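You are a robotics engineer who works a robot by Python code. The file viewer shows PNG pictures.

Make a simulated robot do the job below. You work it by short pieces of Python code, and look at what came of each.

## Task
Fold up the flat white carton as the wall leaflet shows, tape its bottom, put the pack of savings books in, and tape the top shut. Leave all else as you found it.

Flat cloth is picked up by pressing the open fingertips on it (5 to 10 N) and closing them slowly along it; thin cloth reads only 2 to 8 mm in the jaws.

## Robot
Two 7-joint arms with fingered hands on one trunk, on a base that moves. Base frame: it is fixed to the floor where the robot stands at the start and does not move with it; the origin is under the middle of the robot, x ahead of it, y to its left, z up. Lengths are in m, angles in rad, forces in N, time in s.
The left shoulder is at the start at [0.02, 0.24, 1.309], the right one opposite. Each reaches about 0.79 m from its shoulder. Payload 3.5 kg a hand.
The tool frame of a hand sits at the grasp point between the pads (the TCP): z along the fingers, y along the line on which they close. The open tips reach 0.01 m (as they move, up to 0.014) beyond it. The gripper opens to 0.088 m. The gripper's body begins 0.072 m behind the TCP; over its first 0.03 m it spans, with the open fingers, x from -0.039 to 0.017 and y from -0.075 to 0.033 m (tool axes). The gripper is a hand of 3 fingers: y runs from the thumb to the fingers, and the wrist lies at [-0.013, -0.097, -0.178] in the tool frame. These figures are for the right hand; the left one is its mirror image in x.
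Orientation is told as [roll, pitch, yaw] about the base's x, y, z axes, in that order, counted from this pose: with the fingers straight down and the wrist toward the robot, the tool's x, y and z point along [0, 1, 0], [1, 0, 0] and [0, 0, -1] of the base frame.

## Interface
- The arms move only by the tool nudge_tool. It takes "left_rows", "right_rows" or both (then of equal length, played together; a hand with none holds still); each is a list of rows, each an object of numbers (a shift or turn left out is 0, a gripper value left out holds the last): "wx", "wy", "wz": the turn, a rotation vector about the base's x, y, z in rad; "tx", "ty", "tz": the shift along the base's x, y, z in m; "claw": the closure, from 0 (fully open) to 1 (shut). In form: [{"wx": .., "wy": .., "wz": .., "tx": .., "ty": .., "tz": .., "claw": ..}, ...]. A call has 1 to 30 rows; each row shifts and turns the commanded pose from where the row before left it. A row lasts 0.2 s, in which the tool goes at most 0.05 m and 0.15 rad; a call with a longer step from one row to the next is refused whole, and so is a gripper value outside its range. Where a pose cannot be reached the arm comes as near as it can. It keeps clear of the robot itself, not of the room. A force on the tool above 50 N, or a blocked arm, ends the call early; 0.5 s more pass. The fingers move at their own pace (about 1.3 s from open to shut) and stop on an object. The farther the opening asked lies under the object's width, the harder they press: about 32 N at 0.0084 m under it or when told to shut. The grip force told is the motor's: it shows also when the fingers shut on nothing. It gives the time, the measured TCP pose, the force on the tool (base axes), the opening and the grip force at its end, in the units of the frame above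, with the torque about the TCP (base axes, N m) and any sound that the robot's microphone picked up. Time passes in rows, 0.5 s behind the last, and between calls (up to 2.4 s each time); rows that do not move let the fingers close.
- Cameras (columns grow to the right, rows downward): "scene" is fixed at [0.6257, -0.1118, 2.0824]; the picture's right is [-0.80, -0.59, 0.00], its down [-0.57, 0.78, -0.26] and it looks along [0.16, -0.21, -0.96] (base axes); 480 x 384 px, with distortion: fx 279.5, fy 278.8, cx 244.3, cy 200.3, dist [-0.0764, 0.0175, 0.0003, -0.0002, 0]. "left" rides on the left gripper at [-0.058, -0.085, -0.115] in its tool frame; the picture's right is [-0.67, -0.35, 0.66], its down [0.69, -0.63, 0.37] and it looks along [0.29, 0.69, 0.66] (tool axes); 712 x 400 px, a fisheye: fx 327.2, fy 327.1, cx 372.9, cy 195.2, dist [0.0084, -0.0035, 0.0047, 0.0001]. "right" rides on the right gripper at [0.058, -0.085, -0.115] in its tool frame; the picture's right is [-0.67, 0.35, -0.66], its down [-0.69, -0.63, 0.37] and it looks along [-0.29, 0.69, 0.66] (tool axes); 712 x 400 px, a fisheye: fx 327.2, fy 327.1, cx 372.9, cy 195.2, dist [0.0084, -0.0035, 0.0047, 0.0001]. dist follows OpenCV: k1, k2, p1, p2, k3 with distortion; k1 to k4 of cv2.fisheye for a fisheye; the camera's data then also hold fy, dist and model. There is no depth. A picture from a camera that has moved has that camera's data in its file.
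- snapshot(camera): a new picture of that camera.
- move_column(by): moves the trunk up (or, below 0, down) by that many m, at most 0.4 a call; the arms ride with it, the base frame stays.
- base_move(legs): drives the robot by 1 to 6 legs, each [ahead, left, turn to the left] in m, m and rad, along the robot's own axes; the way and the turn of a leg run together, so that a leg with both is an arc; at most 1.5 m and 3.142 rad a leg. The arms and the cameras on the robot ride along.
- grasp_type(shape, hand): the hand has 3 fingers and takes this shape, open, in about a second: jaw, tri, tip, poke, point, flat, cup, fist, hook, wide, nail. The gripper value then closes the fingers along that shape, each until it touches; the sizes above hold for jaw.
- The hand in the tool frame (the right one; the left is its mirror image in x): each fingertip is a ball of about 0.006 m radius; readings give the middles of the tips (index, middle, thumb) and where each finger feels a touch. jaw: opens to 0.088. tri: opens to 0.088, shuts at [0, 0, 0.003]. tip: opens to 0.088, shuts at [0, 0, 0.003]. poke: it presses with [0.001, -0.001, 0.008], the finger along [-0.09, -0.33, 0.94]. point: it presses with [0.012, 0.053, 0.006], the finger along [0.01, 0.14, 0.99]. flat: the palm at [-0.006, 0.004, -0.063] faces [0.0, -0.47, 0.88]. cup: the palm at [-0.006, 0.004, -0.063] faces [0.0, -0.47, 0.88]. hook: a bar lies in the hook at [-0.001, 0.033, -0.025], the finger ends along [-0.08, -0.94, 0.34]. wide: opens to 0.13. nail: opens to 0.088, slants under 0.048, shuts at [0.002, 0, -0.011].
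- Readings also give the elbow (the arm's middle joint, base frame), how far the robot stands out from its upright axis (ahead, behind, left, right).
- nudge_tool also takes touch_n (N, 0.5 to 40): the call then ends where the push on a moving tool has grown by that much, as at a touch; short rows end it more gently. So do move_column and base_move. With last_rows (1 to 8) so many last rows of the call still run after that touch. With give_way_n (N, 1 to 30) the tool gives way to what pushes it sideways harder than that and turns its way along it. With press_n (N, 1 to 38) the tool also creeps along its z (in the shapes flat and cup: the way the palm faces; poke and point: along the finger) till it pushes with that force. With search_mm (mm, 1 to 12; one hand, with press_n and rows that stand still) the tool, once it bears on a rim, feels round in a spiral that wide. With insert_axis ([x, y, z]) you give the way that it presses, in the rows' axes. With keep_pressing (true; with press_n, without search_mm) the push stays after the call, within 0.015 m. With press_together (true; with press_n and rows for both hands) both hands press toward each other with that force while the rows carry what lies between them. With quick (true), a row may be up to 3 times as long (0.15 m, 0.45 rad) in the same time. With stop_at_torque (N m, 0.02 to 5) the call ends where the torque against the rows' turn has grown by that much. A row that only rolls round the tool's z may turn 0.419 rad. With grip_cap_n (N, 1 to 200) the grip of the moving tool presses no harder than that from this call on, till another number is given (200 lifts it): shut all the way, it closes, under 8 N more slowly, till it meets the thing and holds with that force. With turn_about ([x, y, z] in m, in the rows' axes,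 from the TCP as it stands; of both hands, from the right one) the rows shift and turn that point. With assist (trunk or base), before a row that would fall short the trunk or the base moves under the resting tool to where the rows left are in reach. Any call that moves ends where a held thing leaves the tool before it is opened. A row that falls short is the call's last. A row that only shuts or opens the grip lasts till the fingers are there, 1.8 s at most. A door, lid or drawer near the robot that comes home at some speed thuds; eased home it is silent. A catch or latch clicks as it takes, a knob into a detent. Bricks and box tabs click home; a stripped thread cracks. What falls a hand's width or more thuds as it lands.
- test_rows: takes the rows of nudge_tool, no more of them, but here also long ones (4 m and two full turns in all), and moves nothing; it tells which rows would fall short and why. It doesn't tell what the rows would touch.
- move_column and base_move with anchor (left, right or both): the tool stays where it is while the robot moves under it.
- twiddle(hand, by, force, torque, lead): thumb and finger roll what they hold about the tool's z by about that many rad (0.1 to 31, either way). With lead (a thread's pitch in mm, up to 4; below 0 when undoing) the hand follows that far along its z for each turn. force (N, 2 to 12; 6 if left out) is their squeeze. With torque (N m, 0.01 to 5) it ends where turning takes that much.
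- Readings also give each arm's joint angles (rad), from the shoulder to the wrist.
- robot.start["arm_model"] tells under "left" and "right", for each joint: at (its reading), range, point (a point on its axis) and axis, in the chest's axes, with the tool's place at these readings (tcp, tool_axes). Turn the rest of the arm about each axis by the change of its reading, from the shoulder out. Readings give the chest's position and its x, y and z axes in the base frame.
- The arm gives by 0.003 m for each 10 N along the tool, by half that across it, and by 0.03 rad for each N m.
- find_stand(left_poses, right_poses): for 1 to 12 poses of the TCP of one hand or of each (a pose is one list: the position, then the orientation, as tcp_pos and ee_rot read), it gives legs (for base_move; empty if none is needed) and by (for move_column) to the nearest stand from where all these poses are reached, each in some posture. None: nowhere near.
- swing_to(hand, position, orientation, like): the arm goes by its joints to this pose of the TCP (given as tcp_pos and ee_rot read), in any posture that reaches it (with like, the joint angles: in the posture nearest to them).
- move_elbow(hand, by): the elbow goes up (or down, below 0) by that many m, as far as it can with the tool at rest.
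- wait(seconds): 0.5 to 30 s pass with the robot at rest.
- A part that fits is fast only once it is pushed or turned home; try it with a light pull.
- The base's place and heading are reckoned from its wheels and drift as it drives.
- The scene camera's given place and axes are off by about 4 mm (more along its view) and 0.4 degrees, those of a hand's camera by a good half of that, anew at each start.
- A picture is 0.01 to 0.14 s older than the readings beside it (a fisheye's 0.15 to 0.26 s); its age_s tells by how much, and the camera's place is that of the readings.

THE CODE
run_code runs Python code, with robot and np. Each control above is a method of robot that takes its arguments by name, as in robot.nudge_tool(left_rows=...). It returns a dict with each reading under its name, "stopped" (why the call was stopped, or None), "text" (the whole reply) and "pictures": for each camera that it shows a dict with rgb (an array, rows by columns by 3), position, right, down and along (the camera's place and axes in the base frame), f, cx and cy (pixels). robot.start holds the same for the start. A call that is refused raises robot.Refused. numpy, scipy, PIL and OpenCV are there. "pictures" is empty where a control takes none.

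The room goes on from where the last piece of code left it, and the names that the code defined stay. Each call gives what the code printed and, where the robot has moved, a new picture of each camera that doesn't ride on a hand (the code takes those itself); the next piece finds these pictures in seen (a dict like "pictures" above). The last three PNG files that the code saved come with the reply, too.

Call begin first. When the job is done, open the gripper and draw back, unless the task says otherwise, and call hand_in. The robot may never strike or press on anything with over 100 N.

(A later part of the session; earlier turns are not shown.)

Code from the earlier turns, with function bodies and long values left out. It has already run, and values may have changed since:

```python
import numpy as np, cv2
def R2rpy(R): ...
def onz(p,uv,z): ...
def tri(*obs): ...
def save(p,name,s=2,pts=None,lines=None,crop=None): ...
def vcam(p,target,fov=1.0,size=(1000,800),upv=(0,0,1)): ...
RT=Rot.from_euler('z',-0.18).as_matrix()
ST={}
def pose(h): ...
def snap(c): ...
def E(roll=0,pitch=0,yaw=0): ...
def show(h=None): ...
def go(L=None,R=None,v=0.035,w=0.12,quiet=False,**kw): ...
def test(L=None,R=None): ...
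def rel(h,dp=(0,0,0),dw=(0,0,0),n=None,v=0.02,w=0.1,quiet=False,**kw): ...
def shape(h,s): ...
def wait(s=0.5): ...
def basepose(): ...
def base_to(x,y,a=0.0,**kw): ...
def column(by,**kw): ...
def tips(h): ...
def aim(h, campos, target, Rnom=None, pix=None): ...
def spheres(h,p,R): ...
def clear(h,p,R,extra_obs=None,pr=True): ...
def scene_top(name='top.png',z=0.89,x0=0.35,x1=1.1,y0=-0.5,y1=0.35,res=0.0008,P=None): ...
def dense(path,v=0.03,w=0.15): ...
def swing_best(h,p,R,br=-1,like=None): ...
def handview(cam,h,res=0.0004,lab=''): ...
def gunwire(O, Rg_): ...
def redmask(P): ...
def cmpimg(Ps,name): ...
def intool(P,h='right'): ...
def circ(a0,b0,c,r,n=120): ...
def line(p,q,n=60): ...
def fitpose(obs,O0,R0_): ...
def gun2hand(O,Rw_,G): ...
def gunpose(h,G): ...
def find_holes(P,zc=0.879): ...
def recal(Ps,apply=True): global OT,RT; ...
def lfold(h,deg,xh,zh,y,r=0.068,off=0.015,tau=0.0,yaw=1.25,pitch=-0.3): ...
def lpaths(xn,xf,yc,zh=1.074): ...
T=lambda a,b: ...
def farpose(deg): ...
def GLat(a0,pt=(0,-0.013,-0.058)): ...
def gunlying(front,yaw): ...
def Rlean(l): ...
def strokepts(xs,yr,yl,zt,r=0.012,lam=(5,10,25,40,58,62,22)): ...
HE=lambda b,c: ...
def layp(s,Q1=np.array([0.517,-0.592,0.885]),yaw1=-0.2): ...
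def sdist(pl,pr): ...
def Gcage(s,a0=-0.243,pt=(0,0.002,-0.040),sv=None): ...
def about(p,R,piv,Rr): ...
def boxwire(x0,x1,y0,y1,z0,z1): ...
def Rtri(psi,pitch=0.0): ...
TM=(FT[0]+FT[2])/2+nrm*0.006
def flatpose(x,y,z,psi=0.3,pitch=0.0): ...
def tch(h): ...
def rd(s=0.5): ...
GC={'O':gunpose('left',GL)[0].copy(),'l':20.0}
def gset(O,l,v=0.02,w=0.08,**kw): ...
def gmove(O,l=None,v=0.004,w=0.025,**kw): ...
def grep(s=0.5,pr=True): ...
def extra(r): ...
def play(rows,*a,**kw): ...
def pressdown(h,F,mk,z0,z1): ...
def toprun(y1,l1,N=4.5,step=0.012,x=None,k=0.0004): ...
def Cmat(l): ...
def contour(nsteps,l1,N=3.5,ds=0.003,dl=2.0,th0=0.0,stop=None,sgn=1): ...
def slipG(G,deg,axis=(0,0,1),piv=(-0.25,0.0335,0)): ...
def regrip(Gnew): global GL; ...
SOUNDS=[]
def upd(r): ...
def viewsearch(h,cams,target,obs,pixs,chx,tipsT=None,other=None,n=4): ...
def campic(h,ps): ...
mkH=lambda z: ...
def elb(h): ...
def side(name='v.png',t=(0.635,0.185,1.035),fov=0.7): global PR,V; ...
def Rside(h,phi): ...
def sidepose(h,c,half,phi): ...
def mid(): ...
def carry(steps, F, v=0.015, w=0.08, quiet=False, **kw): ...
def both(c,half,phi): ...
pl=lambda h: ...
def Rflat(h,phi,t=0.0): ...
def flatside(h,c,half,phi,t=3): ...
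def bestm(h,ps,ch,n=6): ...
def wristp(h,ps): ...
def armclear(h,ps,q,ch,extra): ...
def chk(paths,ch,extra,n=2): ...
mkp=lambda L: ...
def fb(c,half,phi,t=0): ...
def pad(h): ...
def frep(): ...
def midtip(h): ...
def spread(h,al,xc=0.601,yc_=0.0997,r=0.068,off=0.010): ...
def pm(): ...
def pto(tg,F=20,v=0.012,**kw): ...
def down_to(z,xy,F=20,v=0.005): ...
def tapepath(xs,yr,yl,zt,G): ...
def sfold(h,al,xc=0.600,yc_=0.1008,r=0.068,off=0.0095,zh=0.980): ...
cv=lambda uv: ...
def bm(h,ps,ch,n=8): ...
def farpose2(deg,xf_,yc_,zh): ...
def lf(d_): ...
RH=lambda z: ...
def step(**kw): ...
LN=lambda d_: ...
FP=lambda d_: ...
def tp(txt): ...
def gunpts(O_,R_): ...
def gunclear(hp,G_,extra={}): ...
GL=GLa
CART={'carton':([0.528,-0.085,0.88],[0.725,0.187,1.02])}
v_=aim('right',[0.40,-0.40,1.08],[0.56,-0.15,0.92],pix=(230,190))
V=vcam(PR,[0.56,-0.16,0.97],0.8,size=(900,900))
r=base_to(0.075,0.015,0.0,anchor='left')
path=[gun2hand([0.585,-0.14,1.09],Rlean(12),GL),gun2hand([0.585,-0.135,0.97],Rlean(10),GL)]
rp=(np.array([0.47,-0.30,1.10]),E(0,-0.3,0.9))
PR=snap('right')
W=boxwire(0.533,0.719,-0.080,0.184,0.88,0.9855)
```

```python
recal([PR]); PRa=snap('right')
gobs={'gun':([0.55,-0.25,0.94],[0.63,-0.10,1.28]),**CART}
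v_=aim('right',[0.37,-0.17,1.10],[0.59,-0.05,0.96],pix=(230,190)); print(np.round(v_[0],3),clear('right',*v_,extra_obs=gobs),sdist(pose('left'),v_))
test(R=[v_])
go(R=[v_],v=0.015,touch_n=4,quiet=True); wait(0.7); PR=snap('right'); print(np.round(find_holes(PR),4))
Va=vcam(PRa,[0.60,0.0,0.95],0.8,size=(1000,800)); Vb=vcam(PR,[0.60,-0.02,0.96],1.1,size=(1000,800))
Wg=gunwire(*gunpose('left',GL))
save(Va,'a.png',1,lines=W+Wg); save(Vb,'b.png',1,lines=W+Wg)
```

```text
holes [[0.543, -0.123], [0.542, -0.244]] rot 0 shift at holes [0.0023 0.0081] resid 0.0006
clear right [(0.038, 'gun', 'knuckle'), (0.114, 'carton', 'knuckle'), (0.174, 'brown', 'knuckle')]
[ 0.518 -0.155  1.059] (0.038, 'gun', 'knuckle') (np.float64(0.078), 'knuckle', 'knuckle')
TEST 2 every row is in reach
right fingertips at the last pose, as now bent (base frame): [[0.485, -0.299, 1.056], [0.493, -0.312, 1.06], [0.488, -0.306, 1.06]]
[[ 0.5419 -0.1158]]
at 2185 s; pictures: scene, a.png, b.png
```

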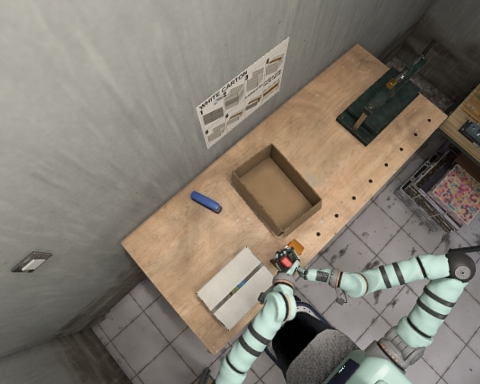

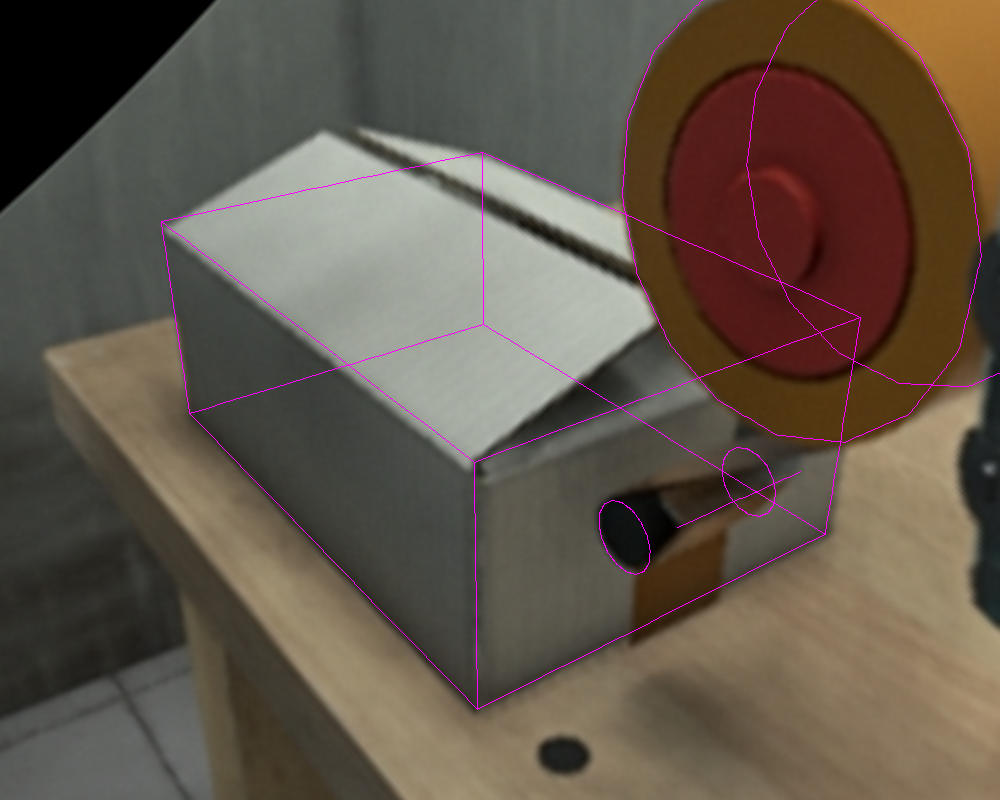

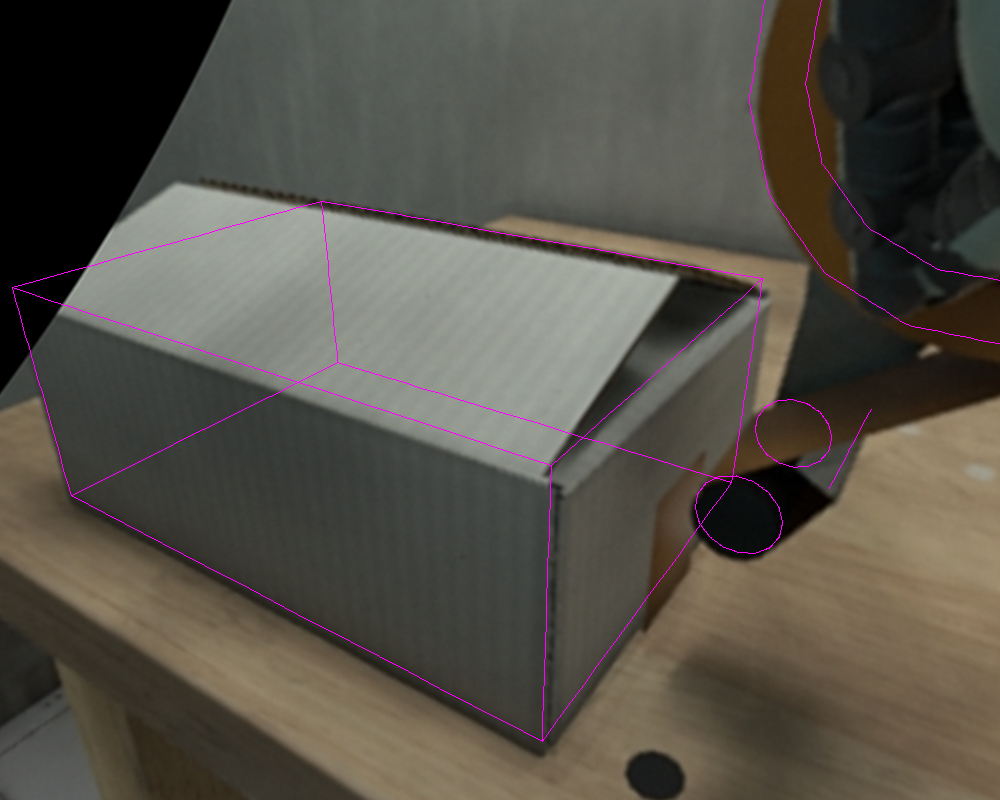

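```python
for k,(a,b) in {'NRtop':((478,470),(553,480)),'NRbot':((478,712),(545,750)),'NLbot':((190,413),(72,500)),'nearflapL':((323,131),(176,183)),'farflapL':((357,128),(202,181)),'tapeR near bottom':((632,645),(643,632))}.items():
    print(k,tri((Va,np.array(a,float)),(Vb,np.array(b,float))))
print(onz(Va,np.array([718,602.]),0.88),onz(Va,np.array([632,645.]),0.88))
XS=0.626; zt=0.9855
mk=lambda z:flatpose(XS,0.05,z,0.3,0.07)
way=[(np.array([0.47,-0.13,1.09]),pose('right')[1]),flatpose(0.56,0.0,1.10,0.3,0.07),mk(1.06)]
gp=gunpts(*gunpose('left',GL))
for ps in dense([pose('right')]+way):
    c_,r_=spheres('right',*ps); T_=ps[0]+np.array([[0.009,0.08,-0.017],[-0.009,0.089,-0.016],[0.034,0.047,-0.04],[0,0,0]])@ps[1].T
    print(np.round(ps[0],3),round(float((np.linalg.norm(gp[:,None]-c_,axis=2)-r_).min()),3),round(float(np.linalg.norm(gp[:,None]-T_,axis=2).min()),3),sdist(pose('left'),ps)[0],clear('right',*ps,extra_obs=CART,pr=False))
test(R=way+[mk(0.99)])
print(elb('left'),wristp('left',pose('left')))
```

```text
NRtop (array([ 0.5343, -0.0798,  0.9811]), array([0.0007, 0.0007]))
NRbot (array([ 0.5312, -0.0823,  0.8807]), array([0.0008, 0.0008]))
NLbot (array([0.533 , 0.1841, 0.8789]), array([0.0012, 0.0012]))
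nearflapL (array([0.6228, 0.1856, 1.0134]), array([0.0002, 0.0002]))
farflapL (array([0.6505, 0.2014, 1.0071]), array([0.0004, 0.0004]))
tapeR near bottom (array([ 0.6019, -0.085 ,  0.8776]), array([0.0012, 0.0012]))
[ 0.6472 -0.0864  0.88  ] [ 0.6015 -0.0859  0.88  ]
[ 0.517 -0.157  1.06 ] 0.051 0.012 0.077 (0.115, 'carton', 'knuckle')
[ 0.501 -0.148  1.07 ] 0.066 0.02 0.079 (0.124, 'carton', 'knuckle')
[ 0.486 -0.139  1.08 ] 0.083 0.035 0.085 (0.135, 'carton', 'knuckle')
[ 0.47 -0.13  1.09] 0.1 0.055 0.094 (0.148, 'carton', 'knuckle')
[ 0.484 -0.107  1.082] 0.087 0.053 0.087 (0.13, 'carton', 'knuckle')
[ 0.499 -0.084  1.074] 0.076 0.065 0.087 (0.111, 'carton', 'thumbbase')
[ 0.513 -0.061  1.065] 0.073 0.071 0.089 (0.095, 'carton', 'thumbbase')
[ 0.527 -0.038  1.057] 0.076 0.083 0.081 (0.081, 'carton', 'thumbbase')
[ 0.544 -0.026  1.047] 0.074 0.093 0.081 (0.065, 'carton', 'thumbbase')
[ 0.56  -0.013  1.037] 0.076 0.106 0.083 (0.05, 'carton', 'thumbbase')
[ 0.577 -0.001  1.027] 0.071 0.123 0.079 (0.038, 'carton', 'thumbbase')
[0.593 0.012 1.017] 0.069 0.133 0.078 (0.028, 'carton', 'thumbbase')
TEST 5 right hand would fall short: row 1, 2, 3, 4, 5 (row 1: joint 4 at its end (1 is at the shoulder); short by 0.047 m and 0.0 rad; another posture of the arm reaches the last pose; with assist the robot looks for a place from which the rows are in reach)
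right fingertips at the last pose, as now bent (base frame): [[0.605, -0.157, 0.944], [0.609, -0.172, 0.946], [0.606, -0.165, 0.947]]
[0.441 0.259 1.245] [ 0.5176 -0.012   1.3098]
at 2185 s; pictures: scene
```

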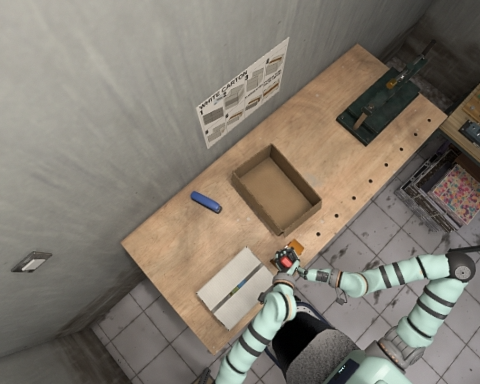

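```python
Rv=pose('right')[1]; print(R2rpy(Rv),R2rpy(mk(1.0)[1]),ST['right_joint angles'])
way=[(np.array([0.518,-0.10,1.06]),Rv),flatpose(0.60,0.02,1.11,0.3,0.07),mk(1.10)]
test(R=way+[mk(0.99)])
chk({'left':[pose('left'),pose('left')],'right':[pose('right')]+way+[mk(0.99)]},None,{},3)
for ps in dense([pose('right')]+way):
    c_,r_=spheres('right',*ps); T_=ps[0]+np.array([[0,0,0.005]])@ps[1].T
    print(np.round(ps[0],3),round(float((np.linalg.norm(gp[:,None]-c_,axis=2)-r_).min()),3),round(float(np.linalg.norm(gp[:,None]-T_,axis=2).min()),3),sdist(pose('left'),ps)[0],clear('right',*ps,extra_obs=CART,pr=False))
```

```text
[-0.261  -0.517   0.7182] [-0.0577 -0.4502  0.3272] [-0.534, 2.175, 0.688, 2.485, 0.422, -0.644, 1.759]
TEST 5 right hand would fall short: row 3, 4, 5 (row 3: joint 1, 2 at its end (1 is at the shoulder); short by 0.044 m and 0.157 rad; another posture of the arm reaches the last pose; with assist the robot looks for a place from which the rows are in reach)
right fingertips at the last pose, as now bent (base frame): [[0.605, -0.157, 0.944], [0.61, -0.172, 0.946], [0.606, -0.165, 0.947]]
left 0.94 [ 2.03  0.55 -1.25  1.46 -1.89  0.82  1.67] [ 2.03  0.55 -1.25  1.46 -1.89  0.82  1.67] (0.302, 'shelf') (0.214, 'brown', 'knuckle') [0.44 0.26 1.26]
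left 0.86 [ 1.86  0.46 -0.99  1.45  1.58 -1.06 -1.03] [ 1.89  0.48 -1.04  1.45  1.6  -1.01 -1.03] (0.286, 'table') (0.214, 'brown', 'knuckle') [0.45 0.25 1.22]
left 0.62 [ 1.64  0.22 -0.58  1.44  1.42 -1.45 -1.06] [ 1.71  0.32 -0.72  1.45  1.48 -1.31 -1.04] (0.209, 'table') (0.214, 'brown', 'knuckle') [0.46 0.23 1.16]
right no path
[ 0.517 -0.157  1.06 ] 0.051 0.048 0.077 (0.115, 'carton', 'knuckle')
[ 0.518 -0.128  1.06 ] 0.05 0.042 0.077 (0.103, 'carton', 'knuckle')
[ 0.518 -0.1    1.06 ] 0.055 0.045 0.084 (0.092, 'carton', 'thumbbase')
[ 0.53  -0.08   1.062] 0.053 0.048 0.084 (0.082, 'carton', 'thumbbase')
[ 0.543 -0.059  1.064] 0.057 0.058 0.079 (0.079, 'carton', 'thumbbase')
[ 0.555 -0.039  1.065] 0.064 0.075 0.066 (0.078, 'carton', 'thumbbase')
[ 0.567 -0.018  1.067] 0.077 0.096 0.058 (0.079, 'carton', 'thumbbase')
[ 0.58  -0.003  1.062] 0.076 0.113 0.05 (0.073, 'carton', 'thumbbase')
[0.593 0.012 1.057] 0.077 0.127 0.043 (0.068, 'carton', 'thumbbase')
at 2185 s; pictures: scene
```

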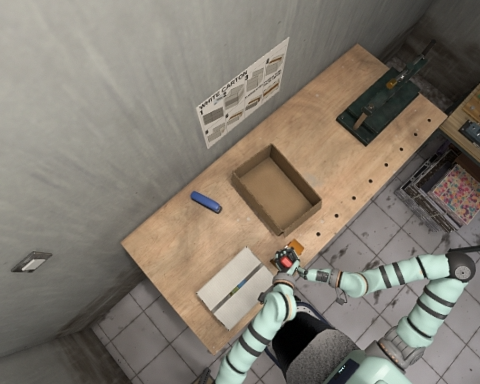

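```python
go(R=[(np.array([0.49,-0.28,1.09]),E(0,-0.3,0.9))],v=0.015,touch_n=4); print(elb('right'))
column(0.125,anchor='both'); print(ST['stopped']); show(); print(elb('left'),elb('right'))
way=[(np.array([0.50,-0.16,1.07]),E(0,-0.35,0.7)),(np.array([0.515,-0.08,1.07]),E(0,-0.4,0.5)),flatpose(0.60,0.02,1.11,0.3,0.07),mk(1.10)]
test(R=way+[mk(0.99)])
chk({'left':tapepath(XS,-0.081,0.184,zt,GL)[:5],'right':[pose('right')]+way+[mk(0.99)]},None,{},3)
```

```text
>> right joints allow a turn about the tool's z of: [2.618, -0.698]
right p [ 0.4905 -0.2784  1.0894] rpy [ 0.001 -0.301  0.898] F [ 0.7  0.6 -0.3] M [-0.03 -0.02  0.04] w 0.0001 g 9.5 jaw q [-0.06  1.61  0.53  2.09  2.42 -1.1  -0.13]
[ 0.156 -0.516  1.154]
chest [0.0603 0.0219 1.2671] [-0.342, 0.113]
None
left p [ 0.6294 -0.1457  1.2034] rpy [ 1.247  0.443 -2.107] F [ 0.2 -0.1 -3.9] M [ 0.07 -0.17  0.02] w 0.0001 g 0.0 fist q [ 1.63  0.42 -1.26  1.43 -2.13  0.68  1.7 ]
right p [ 0.4919 -0.2797  1.0882] rpy [ 0.001 -0.301  0.898] F [-0.6 -0.5 -0.1] M [-0.01 -0.    0.03] w 0.0001 g 9.7 jaw q [ 0.13  1.47 -0.13  2.03  2.16 -0.84 -0.39]
[0.418 0.262 1.303] [ 0.142 -0.511  1.234]
TEST 6 every row is in reach
right fingertips at the last pose, as now bent (base frame): [[0.604, -0.158, 0.946], [0.608, -0.172, 0.947], [0.605, -0.165, 0.949]]
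left 0.68 [ 1.73  0.28 -1.46  1.11 -1.76  0.58  1.43] [ 0.73  1.1  -0.5   1.33 -0.66  1.07 -0.09] (0.056, 'shelf') (0.162, 'brown', 'knuckle') [0.27 0.5  1.19]
left 0.64 [ 1.65  0.26 -1.33  1.11  1.59 -0.68 -1.41] [ 0.72  0.42  0.48  1.33  2.22 -1.82 -1.93] (0.146, 'shelf') (0.162, 'brown', 'knuckle') [0.32 0.37 1.08]
left 0.49 [ 1.37  0.09 -0.78  1.1   1.28 -1.08 -1.48] [ 0.72  0.43  0.46  1.33  2.23 -1.8  -1.93] (0.144, 'shelf') (0.162, 'brown', 'knuckle') [0.32 0.37 1.08]
right 0.19 [ 0.14  1.02  0.16  2.02  1.99 -1.4  -0.11] [ 0.84  0.53 -1.18  1.75  0.23 -1.26  1.62] (0.142, 'table') (0.098, 'table', 'thumbbase') [ 0.34 -0.31  1.09]
right 0.16 [ 1.55  1.79 -1.88  2.06 -0.52  0.42  1.76] [ 0.81  0.51 -1.14  1.75  0.22 -1.25  1.57] (0.142, 'table') (0.098, 'table', 'thumbbase') [ 0.33 -0.31  1.08]
at 2194 s; pictures: scene
```

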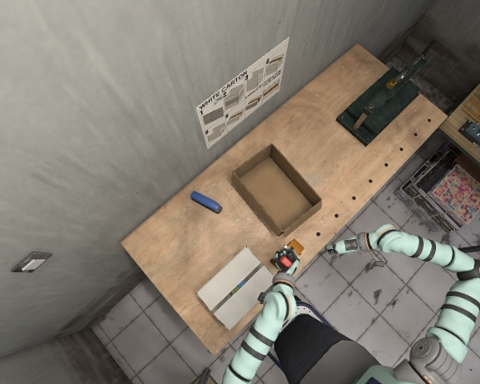

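```python
go(R=way[:3],v=0.012,w=0.08,touch_n=4); print(elb('right'))
shape('right','flat'); wait(1.0)
go(R=[mk(1.035)],v=0.012,touch_n=3,quiet=True); print(np.round(tips('right'),3), sdist(pose('left'),pose('right')))
go(R=[mk(1.0)],v=0.004,quiet=True); print(rd(0.5))
pressdown('right',9.5,mk,0.996,0.98)
PR=snap('right'); save(PR,'r.png',1.5,lines=W+gunwire(*gunpose('left',GL)))
PL=snap('left'); save(PL,'l.png',1.5)
```

```text
>> right joints allow a turn about the tool's z of: [1.047, -1.222]
right p [ 0.5652 -0.017   1.0681] rpy [-0.056 -0.447  0.33 ] F [-0.2 -0.2 -0.6] M [ 0.01 -0.02  0.  ] w 0.0001 g 10.0 jaw q [ 0.69  0.49 -0.73  2.12  0.56 -1.64  1.28]
[ 0.31  -0.313  1.067]
[[0.651 0.044 1.046]
 [0.666 0.029 1.046]
 [0.607 0.056 1.047]] (np.float64(0.092), 'cambody', 'wrist')
(array([-0.2, -0.2, -4.2]), array([0.1, 0.3, 2. ]))
press 9 [0.5 0.8 5.6] [0.9886 0.9893 0.992 ] [[0.0104, 0.0792, -0.0161], None, [0.0287, 0.0462, -0.0349]]
at 2226 s; pictures: scene, r.png, l.png
```

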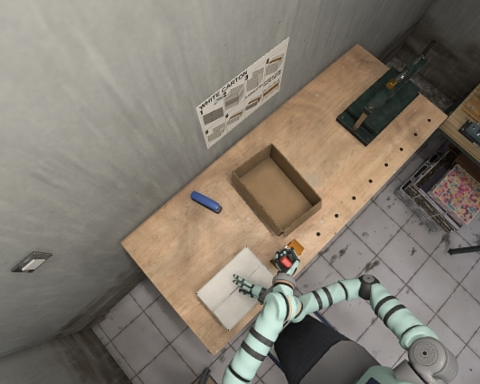

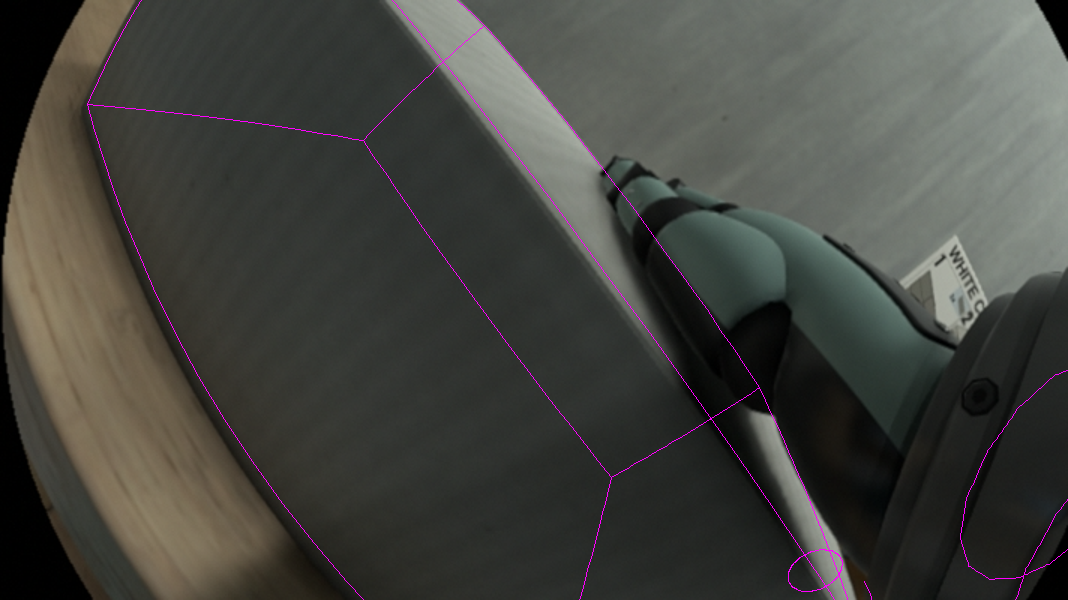

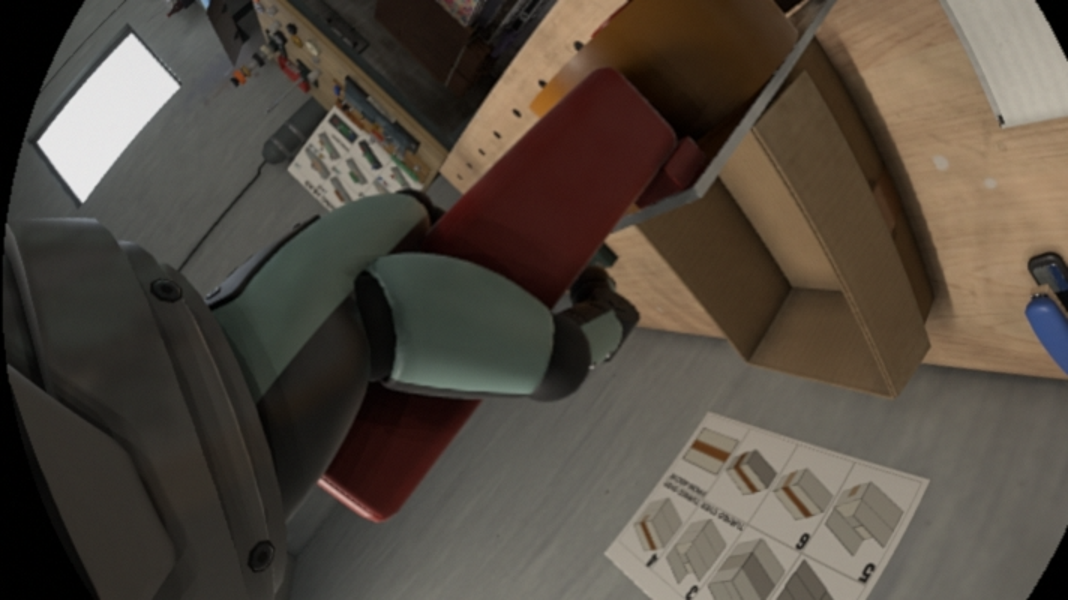

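```python
for k in range(5):
    rel('right',(0,0,-0.001),quiet=True); f=rd(1.0)[1]; print(f,np.round(tips('right')[:,2],4),[t is not None for t in tch('right')])
    if f[2]>8.5: break
YR=-0.0815; XR=0.6245; XL=0.628
path=[gun2hand([0.595,-0.108,0.96],Rlean(6),GL),gun2hand([XR,-0.104,0.937],Rlean(3),GL)]
CART={'carton':([0.531,YR,0.88],[0.72,0.186,0.986])}
BR={'brown':([0.645,-0.49,0.87],[0.99,-0.215,1.01])}
print([gunclear(hp,GL,{**CART,**BR}) for hp in dense([pose('left')]+path,0.01)]); print([sdist(hp,pose('right')) for hp in path])
gset([0.595,-0.108,0.96],6,v=0.008,touch_n=2.5); gset([XR,-0.104,0.937],3,v=0.006,touch_n=2.5); grep()
P=scene_top('top.png',z=0.985,x0=0.40,x1=0.85,y0=-0.35,y1=0.25,res=0.0006)
```

```text
[-0.3  0.1  5.9] [0.9932 0.9923 0.9922] [True, True, True]
[-1.2  0.9  6.8] [0.9892 0.9889 0.9924] [True, True, True]
[-0.8  1.7  6.8] [0.9896 0.99   0.9915] [True, True, True]
[-0.5  2.2  8.3] [0.9866 0.9889 0.9895] [True, True, True]
[ 0.3 -0.2  9.6] [0.9872 0.9885 0.9893] [True, True, True]
[(0.029, 'carton'), (0.022, 'carton'), (0.015, 'carton'), (0.014, 'carton'), (0.013, 'carton'), (0.012, 'carton'), (0.011, 'carton')]
[(np.float64(0.143), 'cambody', 'wrist'), (np.float64(0.145), 'cambody', 'wrist')]
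cmd [ 0.6245 -0.104   0.937 ] 3 meas [ 0.6236 -0.1028  0.9371] 2.7 Fc [ 0.  -0.2 -0.2] M [-0.04 -0.2  -0.04] R [0.5 0.1 9.4]
at 2239 s; pictures: scene, top.png
```

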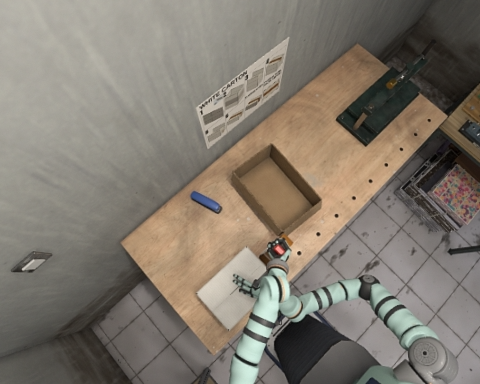

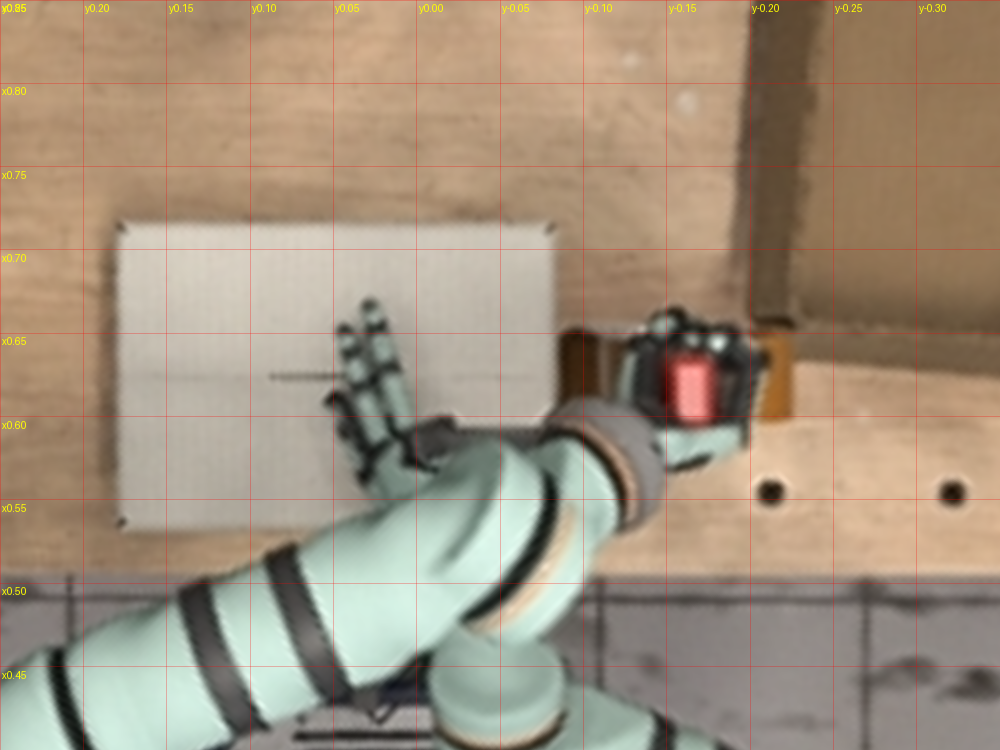

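```python
SOUNDS.clear(); GC['O']=np.array([XR-0.001,-0.104,0.937]); rel('left',(-0.001,0,0),quiet=True)
for k in range(16):
    gmove(GC['O']+[0,0.003,0],v=0.0015); Fc,O=grep(0.7)
    if -Fc[1]>4.5: break
PL=snap('left'); save(PL,'l.png',1.5,lines=gunwire(*gunpose('left',GL)))
```

```text
cmd [ 0.6235 -0.101   0.937 ] 3 meas [ 0.6246 -0.0994  0.9352] 2.7 Fc [ 0.3 -0.3 -0.1] M [ 0.   -0.2  -0.01] R [0.2 0.3 9.1]
cmd [ 0.6235 -0.098   0.937 ] 3 meas [ 0.6248 -0.0975  0.9367] 3.0 Fc [-0.5  0.  -0.2] M [-0.07 -0.16 -0.01] R [1.  0.7 9.4]
cmd [ 0.6235 -0.095   0.937 ] 3 meas [ 0.6235 -0.0953  0.9358] 3.1 Fc [-0.1 -0.4  0.1] M [-0.12 -0.2   0.04] R [ 0.7  0.2 10.2]
cmd [ 0.6235 -0.092   0.937 ] 3 meas [ 0.6252 -0.0939  0.9376] 3.1 Fc [ 0.1 -1.9 -0.2] M [-0.44 -0.19  0.04] R [ 1.  -0.2  9.6]
cmd [ 0.6235 -0.089   0.937 ] 3 meas [ 0.6251 -0.0906  0.9356] 3.4 Fc [ 0.1 -2.3  0.3] M [-0.47 -0.14  0.06] R [0.5 0.3 9.6]
cmd [ 0.6235 -0.086   0.937 ] 3 meas [ 0.6243 -0.0896  0.9365] 3.4 Fc [-0.2 -3.   0.2] M [-0.62 -0.19  0.08] R [ 1.1 -0.2  9.9]
cmd [ 0.6235 -0.083   0.937 ] 3 meas [ 0.6259 -0.0862  0.9363] 3.5 Fc [-0.3 -3.  -0.5] M [-0.71 -0.2   0.08] R [ 1.1 -0.  10. ]
cmd [ 0.6235 -0.08    0.937 ] 3 meas [ 0.6255 -0.0854  0.9371] 3.6 Fc [-0.2 -3.5  0.1] M [-0.75 -0.14  0.1 ] R [0.2 0.5 9.5]
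cmd [ 0.6235 -0.077   0.937 ] 3 meas [ 0.6246 -0.0834  0.9354] 3.8 Fc [-0.1 -3.5 -0.2] M [-0.8  -0.13  0.09] R [ 1.3 -0.3  9.8]
   SOUND: heard: rip
cmd [ 0.6235 -0.074   0.937 ] 3 meas [ 0.6251 -0.0804  0.936 ] 4.0 Fc [-0.4 -4.1  0. ] M [-0.87 -0.12  0.12] R [ 1.   0.2 10.7]
cmd [ 0.6235 -0.071   0.937 ] 3 meas [ 0.6253 -0.078   0.9343] 4.2 Fc [ 0.  -5.1  0.2] M [-1.08 -0.22  0.13] R [-1.2  0.8  9.3]
at 2257 s; pictures: scene, l.png
```

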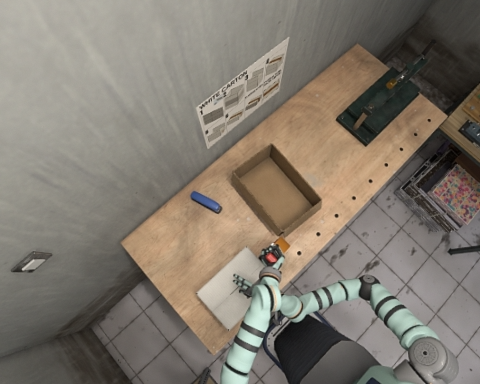

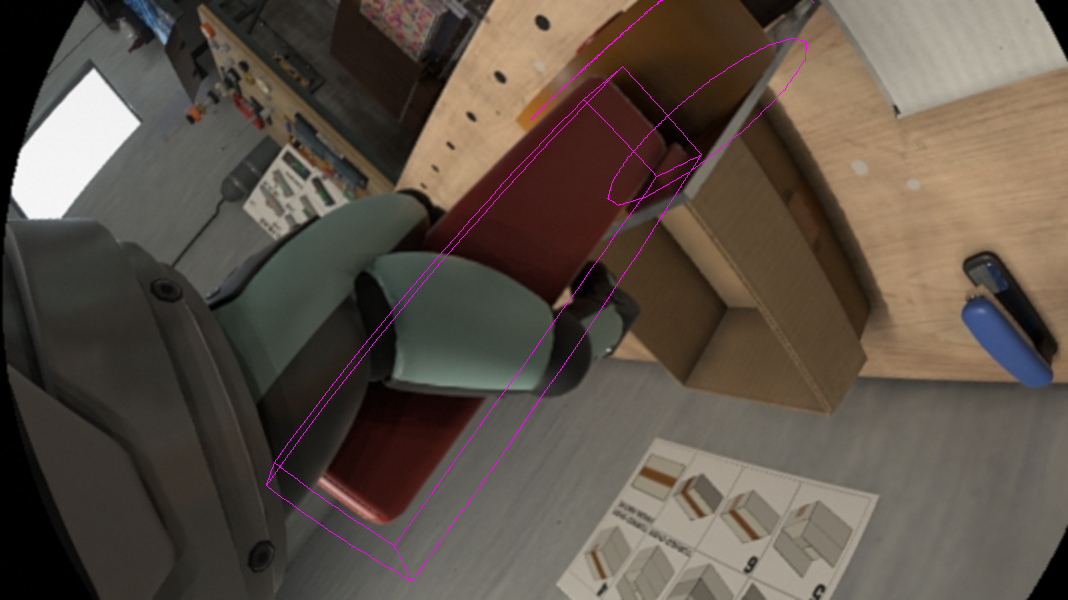

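```python
Fc,O=grep(0.7)
while GC['O'][2]<0.9775:
    dy=np.clip(0.0012*(4.7+Fc[1]),-0.001,0.0015)
    gmove(GC['O']+[0,dy,0.005],v=0.0025); Fc,O=grep(0.7)
    if np.linalg.norm(Fc)>9: print('abort'); break
```

```text
cmd [ 0.6235 -0.071   0.937 ] 3 meas [ 0.6257 -0.0781  0.9345] 4.2 Fc [-0.3 -4.5 -0.6] M [-1.01 -0.16  0.11] R [-0.6  0.  10.1]
cmd [ 0.6235 -0.0708  0.942 ] 3 meas [ 0.6242 -0.0782  0.941 ] 4.2 Fc [-0.2 -4.6 -0.4] M [-1.02 -0.18  0.14] R [0.2 0.5 9.8]
   SOUND: heard: rip
cmd [ 0.6235 -0.0706  0.947 ] 3 meas [ 0.6242 -0.0787  0.9464] 4.2 Fc [ 0.  -4.4 -0.3] M [-0.99 -0.19  0.15] R [ 1.2 -0.6  9.9]
cmd [ 0.6235 -0.0703  0.952 ] 3 meas [ 0.6244 -0.0791  0.9497] 4.2 Fc [-0.2 -4.6 -0.4] M [-1.01 -0.22  0.13] R [ 0.6  0.1 11.2]
cmd [ 0.6235 -0.0702  0.957 ] 3 meas [ 0.6258 -0.0787  0.9547] 4.3 Fc [-0.3 -4.7 -0.6] M [-1.13 -0.13  0.14] R [ 0.9  0.1 10.1]
cmd [ 0.6235 -0.0702  0.962 ] 3 meas [ 0.6249 -0.0789  0.962 ] 4.2 Fc [-0.2 -4.5 -0.7] M [-0.97 -0.12  0.14] R [ 0.3  0.2 10. ]
   SOUND: heard: rip
cmd [ 0.6235 -0.0699  0.967 ] 3 meas [ 0.6257 -0.0787  0.9668] 4.1 Fc [-0.5 -4.2 -0.3] M [-0.98 -0.13  0.09] R [-0.2  0.1  9.8]
cmd [ 0.6235 -0.0693  0.972 ] 3 meas [ 0.6252 -0.0777  0.9721] 4.3 Fc [-0.3 -4.7 -0.2] M [-1.12 -0.16  0.11] R [ 0.6 -0.2  9.9]
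cmd [ 0.6235 -0.0693  0.977 ] 3 meas [ 0.6253 -0.0781  0.9769] 4.4 Fc [-0.4 -5.2 -0.5] M [-1.17 -0.1   0.16] R [-0.6  1.1  9.6]
cmd [ 0.6235 -0.0699  0.982 ] 3 meas [ 0.6261 -0.078   0.9827] 4.2 Fc [-0.1 -4.8  0.3] M [-0.98 -0.18  0.08] R [-0.5  0.4  9.7]
at 2273 s; pictures: scene
```

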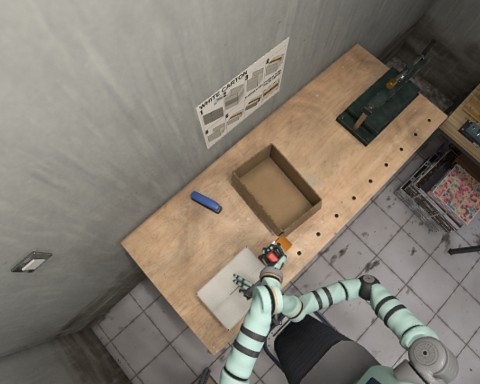

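```python
for k in range(22):
    Fn=np.hypot(Fc[1],Fc[2]); th_=np.degrees(np.arctan2(Fc[2],-Fc[1]))
    if th_>72 and Fn>2: break
    if th_<40 and Fn>2.5:
        dz=0.0018; dy=np.clip(0.0012*(4.5-Fn),-0.001,0.002)
    else:
        dy=0.002; dz=np.clip(0.0005*(Fn-4.5)+0.0008*np.cos(np.radians(th_))*(Fn>2.5),-0.0012,0.002)
    gmove(GC['O']+[0,dy,dz],v=0.002); print('th',round(th_),end=' '); Fc,O=grep(0.7)
    if np.linalg.norm(Fc)>11 or GC['O'][2]>1.006: print('abort'); break
```

```text
th 4 cmd [ 0.6235 -0.0703  0.9838] 3 meas [ 0.6254 -0.0768  0.9851] 4.1 Fc [ 0.1 -4.3  0.8] M [-0.87 -0.14  0.11] R [-0.5  0.4  9.7]
th 11 cmd [ 0.6235 -0.0701  0.9856] 3 meas [ 0.6248 -0.0778  0.9855] 4.0 Fc [ 0.2 -4.4  1.8] M [-0.82 -0.09  0.13] R [-0.5  0.5  9.8]
   SOUND: heard: rip
th 22 cmd [ 0.6235 -0.0704  0.9874] 3 meas [ 0.624  -0.0747  0.9885] 3.7 Fc [ 0.2 -3.3  2.6] M [-0.7  -0.09  0.16] R [ 0.1 -0.2  9.8]
th 38 cmd [ 0.6235 -0.0701  0.9892] 3 meas [ 0.6235 -0.0749  0.9893] 3.5 Fc [ 0.5 -2.9  2.9] M [-0.6  -0.09  0.14] R [-0.1 -0.   9.7]
th 45 cmd [ 0.6235 -0.0681  0.9896] 3 meas [ 0.6243 -0.0714  0.9916] 3.4 Fc [ 0.  -3.2  4.5] M [-0.53  0.04  0.15] R [ 0.7 -0.4  9.9]
th 55 cmd [ 0.6235 -0.0661  0.9905] 3 meas [ 0.6244 -0.0702  0.9927] 3.3 Fc [-0.2 -3.2  4. ] M [-0.51  0.03  0.14] R [0.4 0.1 9.6]
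th 51 cmd [ 0.6235 -0.0641  0.9914] 3 meas [ 0.6243 -0.0689  0.9938] 3.7 Fc [ 0.  -3.8  2.4] M [-0.69  0.03  0.14] R [-0.8 -0.2 10. ]
th 32 cmd [ 0.6235 -0.0641  0.9932] 3 meas [ 0.6233 -0.0692  0.9938] 3.5 Fc [ 0.  -3.2  2.1] M [-0.6  -0.05  0.17] R [-0.5 -0.2  9.8]
th 33 cmd [ 0.6235 -0.0633  0.995 ] 3 meas [ 0.6228 -0.0672  0.9956] 3.2 Fc [ 0.2 -2.8  3.3] M [-0.43 -0.09  0.13] R [-0.9 -0.6  9.3]
th 50 cmd [ 0.6235 -0.0613  0.9954] 3 meas [ 0.6236 -0.0659  0.9974] 3.3 Fc [ 0.2 -3.4  4.4] M [-0.48 -0.02  0.13] R [-0.3 -0.3  9.4]
th 52 cmd [ 0.6235 -0.0593  0.9964] 3 meas [ 0.6216 -0.0574  0.999 ] 2.3 Fc [ 0.5 -0.7  4.1] M [0.11 0.04 0.  ] R [-0.9 -0.6  9. ]
at 2290 s; pictures: scene
```

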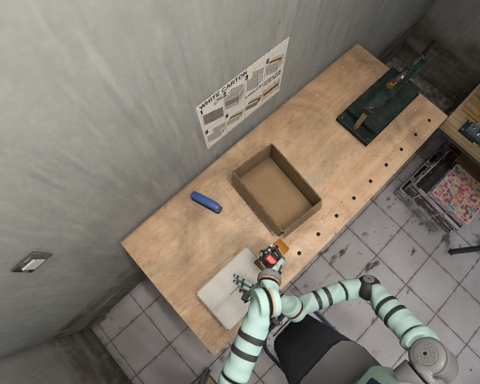

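```python
gmove(GC['O']+[0,0.002,-0.0006],v=0.002); grep(0.7)
toprun(-0.016,10,N=6.0,step=0.008,x=0.624)
P=scene_top('top.png',z=0.985,x0=0.40,x1=0.85,y0=-0.35,y1=0.25,res=0.0006)
for yh in (0.11,0.135):
    rp=flatpose(XS,yh,0.975,0.3,0.07)
    print(yh,[sdist(gun2hand([0.625,y_,0.997],Rlean(l_),GL),rp)[0] for y_,l_ in ((-0.016,10),(0.03,15),(0.07,20))], bm('right',rp,None))
```

```text
cmd [ 0.6235 -0.0573  0.9958] 3 meas [ 0.6213 -0.0557  0.9985] 2.2 Fc [ 0.1 -0.4  5.4] M [0.05 0.12 0.04] R [-0.5 -0.6  9. ]
cmd [ 0.624  -0.0504  0.9954] 4.2 meas [ 0.6202 -0.049   0.998 ] 3.6 Fc [ 0.5 -0.5  6.7] M [0.12 0.2  0.01] R [-0.2 -0.6  9.2]
   SOUND: heard: rip
cmd [ 0.624  -0.0435  0.9957] 5.3 meas [ 0.6212 -0.0414  0.9987] 4.8 Fc [ 0.  -0.4  5.3] M [0.1  0.12 0.02] R [-0.4 -0.7  9.1]
cmd [ 0.624  -0.0366  0.9954] 6.5 meas [ 0.6214 -0.0362  0.9964] 6.0 Fc [ 0.1 -0.7  6.7] M [ 0.04  0.2  -0.02] R [-0.6 -0.4  9.4]
cmd [ 0.624  -0.0298  0.9957] 7.7 meas [ 0.6229 -0.0283  0.9964] 7.1 Fc [-0.5 -0.3  2.1] M [ 0.09 -0.   -0.01] R [-0.6 -0.7  9.1]
   SOUND: heard: rip
cmd [ 0.624  -0.0229  0.9942] 8.8 meas [ 0.6223 -0.0191  0.9964] 8.0 Fc [ 0.5 -0.5  6.7] M [0.06 0.03 0.02] R [-0.6 -0.5  9.5]
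cmd [ 0.624  -0.016   0.9945] 10.0 meas [ 0.6206 -0.0142  0.9955] 9.4 Fc [-0.3  0.   7.4] M [0.09 0.26 0.  ] R [-0.4 -0.8  8.6]
0.11 [np.float64(0.179), np.float64(0.176), np.float64(0.188)] {-1: 0.76, 1: 0.14}
0.135 [np.float64(0.185), np.float64(0.175), np.float64(0.181)] {-1: 0.68, 1: 0.15}
at 2300 s; pictures: scene, top.png
```

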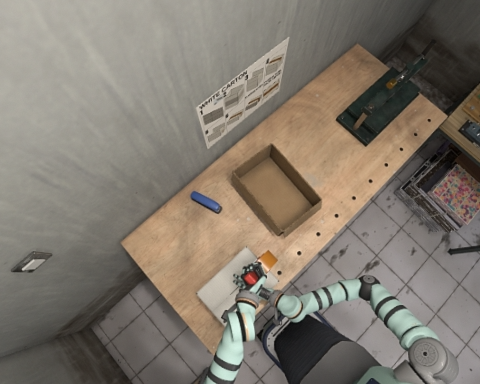

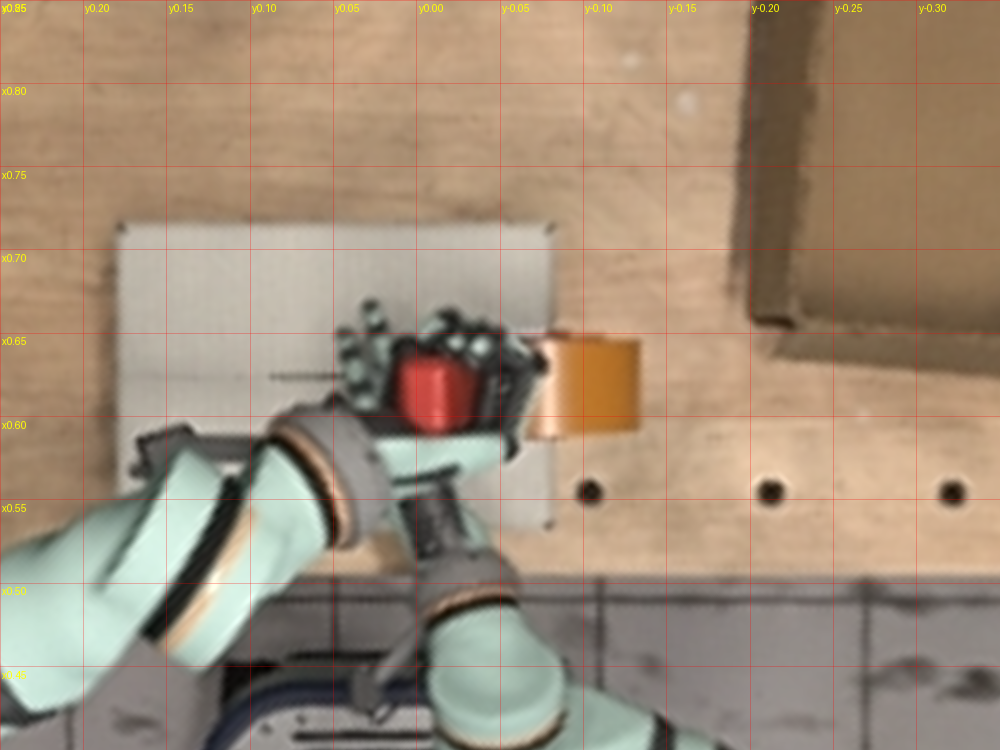

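```python
p,R=pose('right'); zc=(p+R@TM)[2]; print('TM',p+R@TM)
go(R=[(p+[0,0,0.008],R)],v=0.002,quiet=True); grep()
go(R=[(p+[0,0,0.02],R)],v=0.004,quiet=True); grep(); print(np.round(tips('right')[:,2],4))
go(R=[(p+[0,0.09,0.02],R)],v=0.01,quiet=True,touch_n=3)
go(R=[(p+[0,0.09,0.006],R)],v=0.004,quiet=True)
for k in range(8):
    rel('right',(0,0,-0.0012),quiet=True); f=rd(0.7)
    if f[1][2]>6.5: break
print(f,np.round(tips('right'),4)); grep()
toprun(0.02,14,N=6.0,step=0.009,x=0.626)
toprun(0.07,20,N=6.0,step=0.009,x=0.628)
P=scene_top('top.png',z=0.985,x0=0.40,x1=0.85,y0=-0.35,y1=0.25,res=0.0006)
```

```text
TM [0.625  0.0509 0.9777]
cmd [ 0.624  -0.016   0.9945] 10.0 meas [ 0.6221 -0.0148  0.9976] 9.5 Fc [-0.5 -0.8  7.8] M [0.11 0.29 0.06] R [-0.4 -0.6  0.6]
cmd [ 0.624  -0.016   0.9945] 10.0 meas [ 0.622  -0.0147  0.9976] 9.5 Fc [ 0.  -0.3  8. ] M [0.04 0.33 0.02] R [-0.4 -0.1 -0.3]
[1.0075 1.0103 1.0091]
(array([-0.1, -0.6,  3.6]), array([ 1.8, -0. ,  6.3])) [[0.6508 0.1334 0.9905]
 [0.6645 0.1183 0.9912]
 [0.607  0.1445 0.9911]]
cmd [ 0.624  -0.016   0.9945] 10.0 meas [ 0.6212 -0.014   0.9959] 9.6 Fc [-0.1 -0.4  7.5] M [0.06 0.26 0.05] R [ 3.1 -0.1  8.4]
cmd [ 0.626  -0.0088  0.9951] 10.8 meas [ 0.6235 -0.0059  0.997 ] 10.0 Fc [-0.4 -0.4  3.1] M [ 0.08  0.02 -0.03] R [ 0.8 -0.5  7.4]
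   SOUND: heard: rip
cmd [ 0.626  -0.0016  0.9939] 11.6 meas [0.6214 0.0016 0.9972] 10.8 Fc [-0.1 -0.2  4.9] M [ 0.08  0.11 -0.01] R [ 0.9 -0.5  8.4]
cmd [0.626  0.0056 0.9935] 12.4 meas [0.6235 0.0074 0.9953] 11.9 Fc [ 0.  -0.6  5.9] M [-0.04  0.18  0.03] R [-0.2 -0.6  6.7]
cmd [0.626  0.0128 0.9934] 13.2 meas [0.6231 0.0141 0.9956] 12.7 Fc [-0.5 -0.8  6.3] M [-0.13  0.2   0.07] R [-0.5 -0.1  7. ]
   SOUND: heard: rip
cmd [0.626  0.02   0.9935] 14.0 meas [0.6242 0.0218 0.9949] 13.5 Fc [ 0.1 -0.5  5.3] M [-0.07  0.18  0.01] R [ 0.7 -0.4  7.9]
cmd [0.628  0.0283 0.9933] 15.0 meas [0.6258 0.0293 0.9946] 14.5 Fc [-0.3 -0.9  7.3] M [-0.1   0.26  0.04] R [-0.7  0.2  6.6]
cmd [0.628  0.0367 0.9938] 16.0 meas [0.6261 0.0379 0.9949] 15.6 Fc [-0.2 -0.5  4.9] M [-0.08  0.13  0.02] R [-0.5 -0.2  7.4]
   SOUND: heard: rip
cmd [0.628  0.045  0.9933] 17.0 meas [0.626  0.0477 0.9969] 16.3 Fc [ 0.5 -0.2  5. ] M [-0.06  0.04  0.02] R [-0.   0.2  6.8]
cmd [0.628  0.0533 0.9929] 18.0 meas [0.625  0.0559 0.9951] 17.7 Fc [ 0.2 -0.8  7.2] M [-0.16  0.09  0.04] R [ 0.3 -0.2  7.1]
   SOUND: heard: rip
cmd [0.628  0.0617 0.9934] 19.0 meas [0.6252 0.0655 0.9945] 18.5 Fc [-0.5 -0.3  4.7] M [-0.11  0.07  0.01] R [1.  0.1 8.7]
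cmd [0.628  0.07   0.9929] 20.0 meas [0.6263 0.0722 0.995 ] 19.9 Fc [-0.4 -0.1  6.8] M [-0.07  0.2  -0.02] R [-0.4 -0.5  8.3]
at 2337 s; pictures: scene, top.png
```

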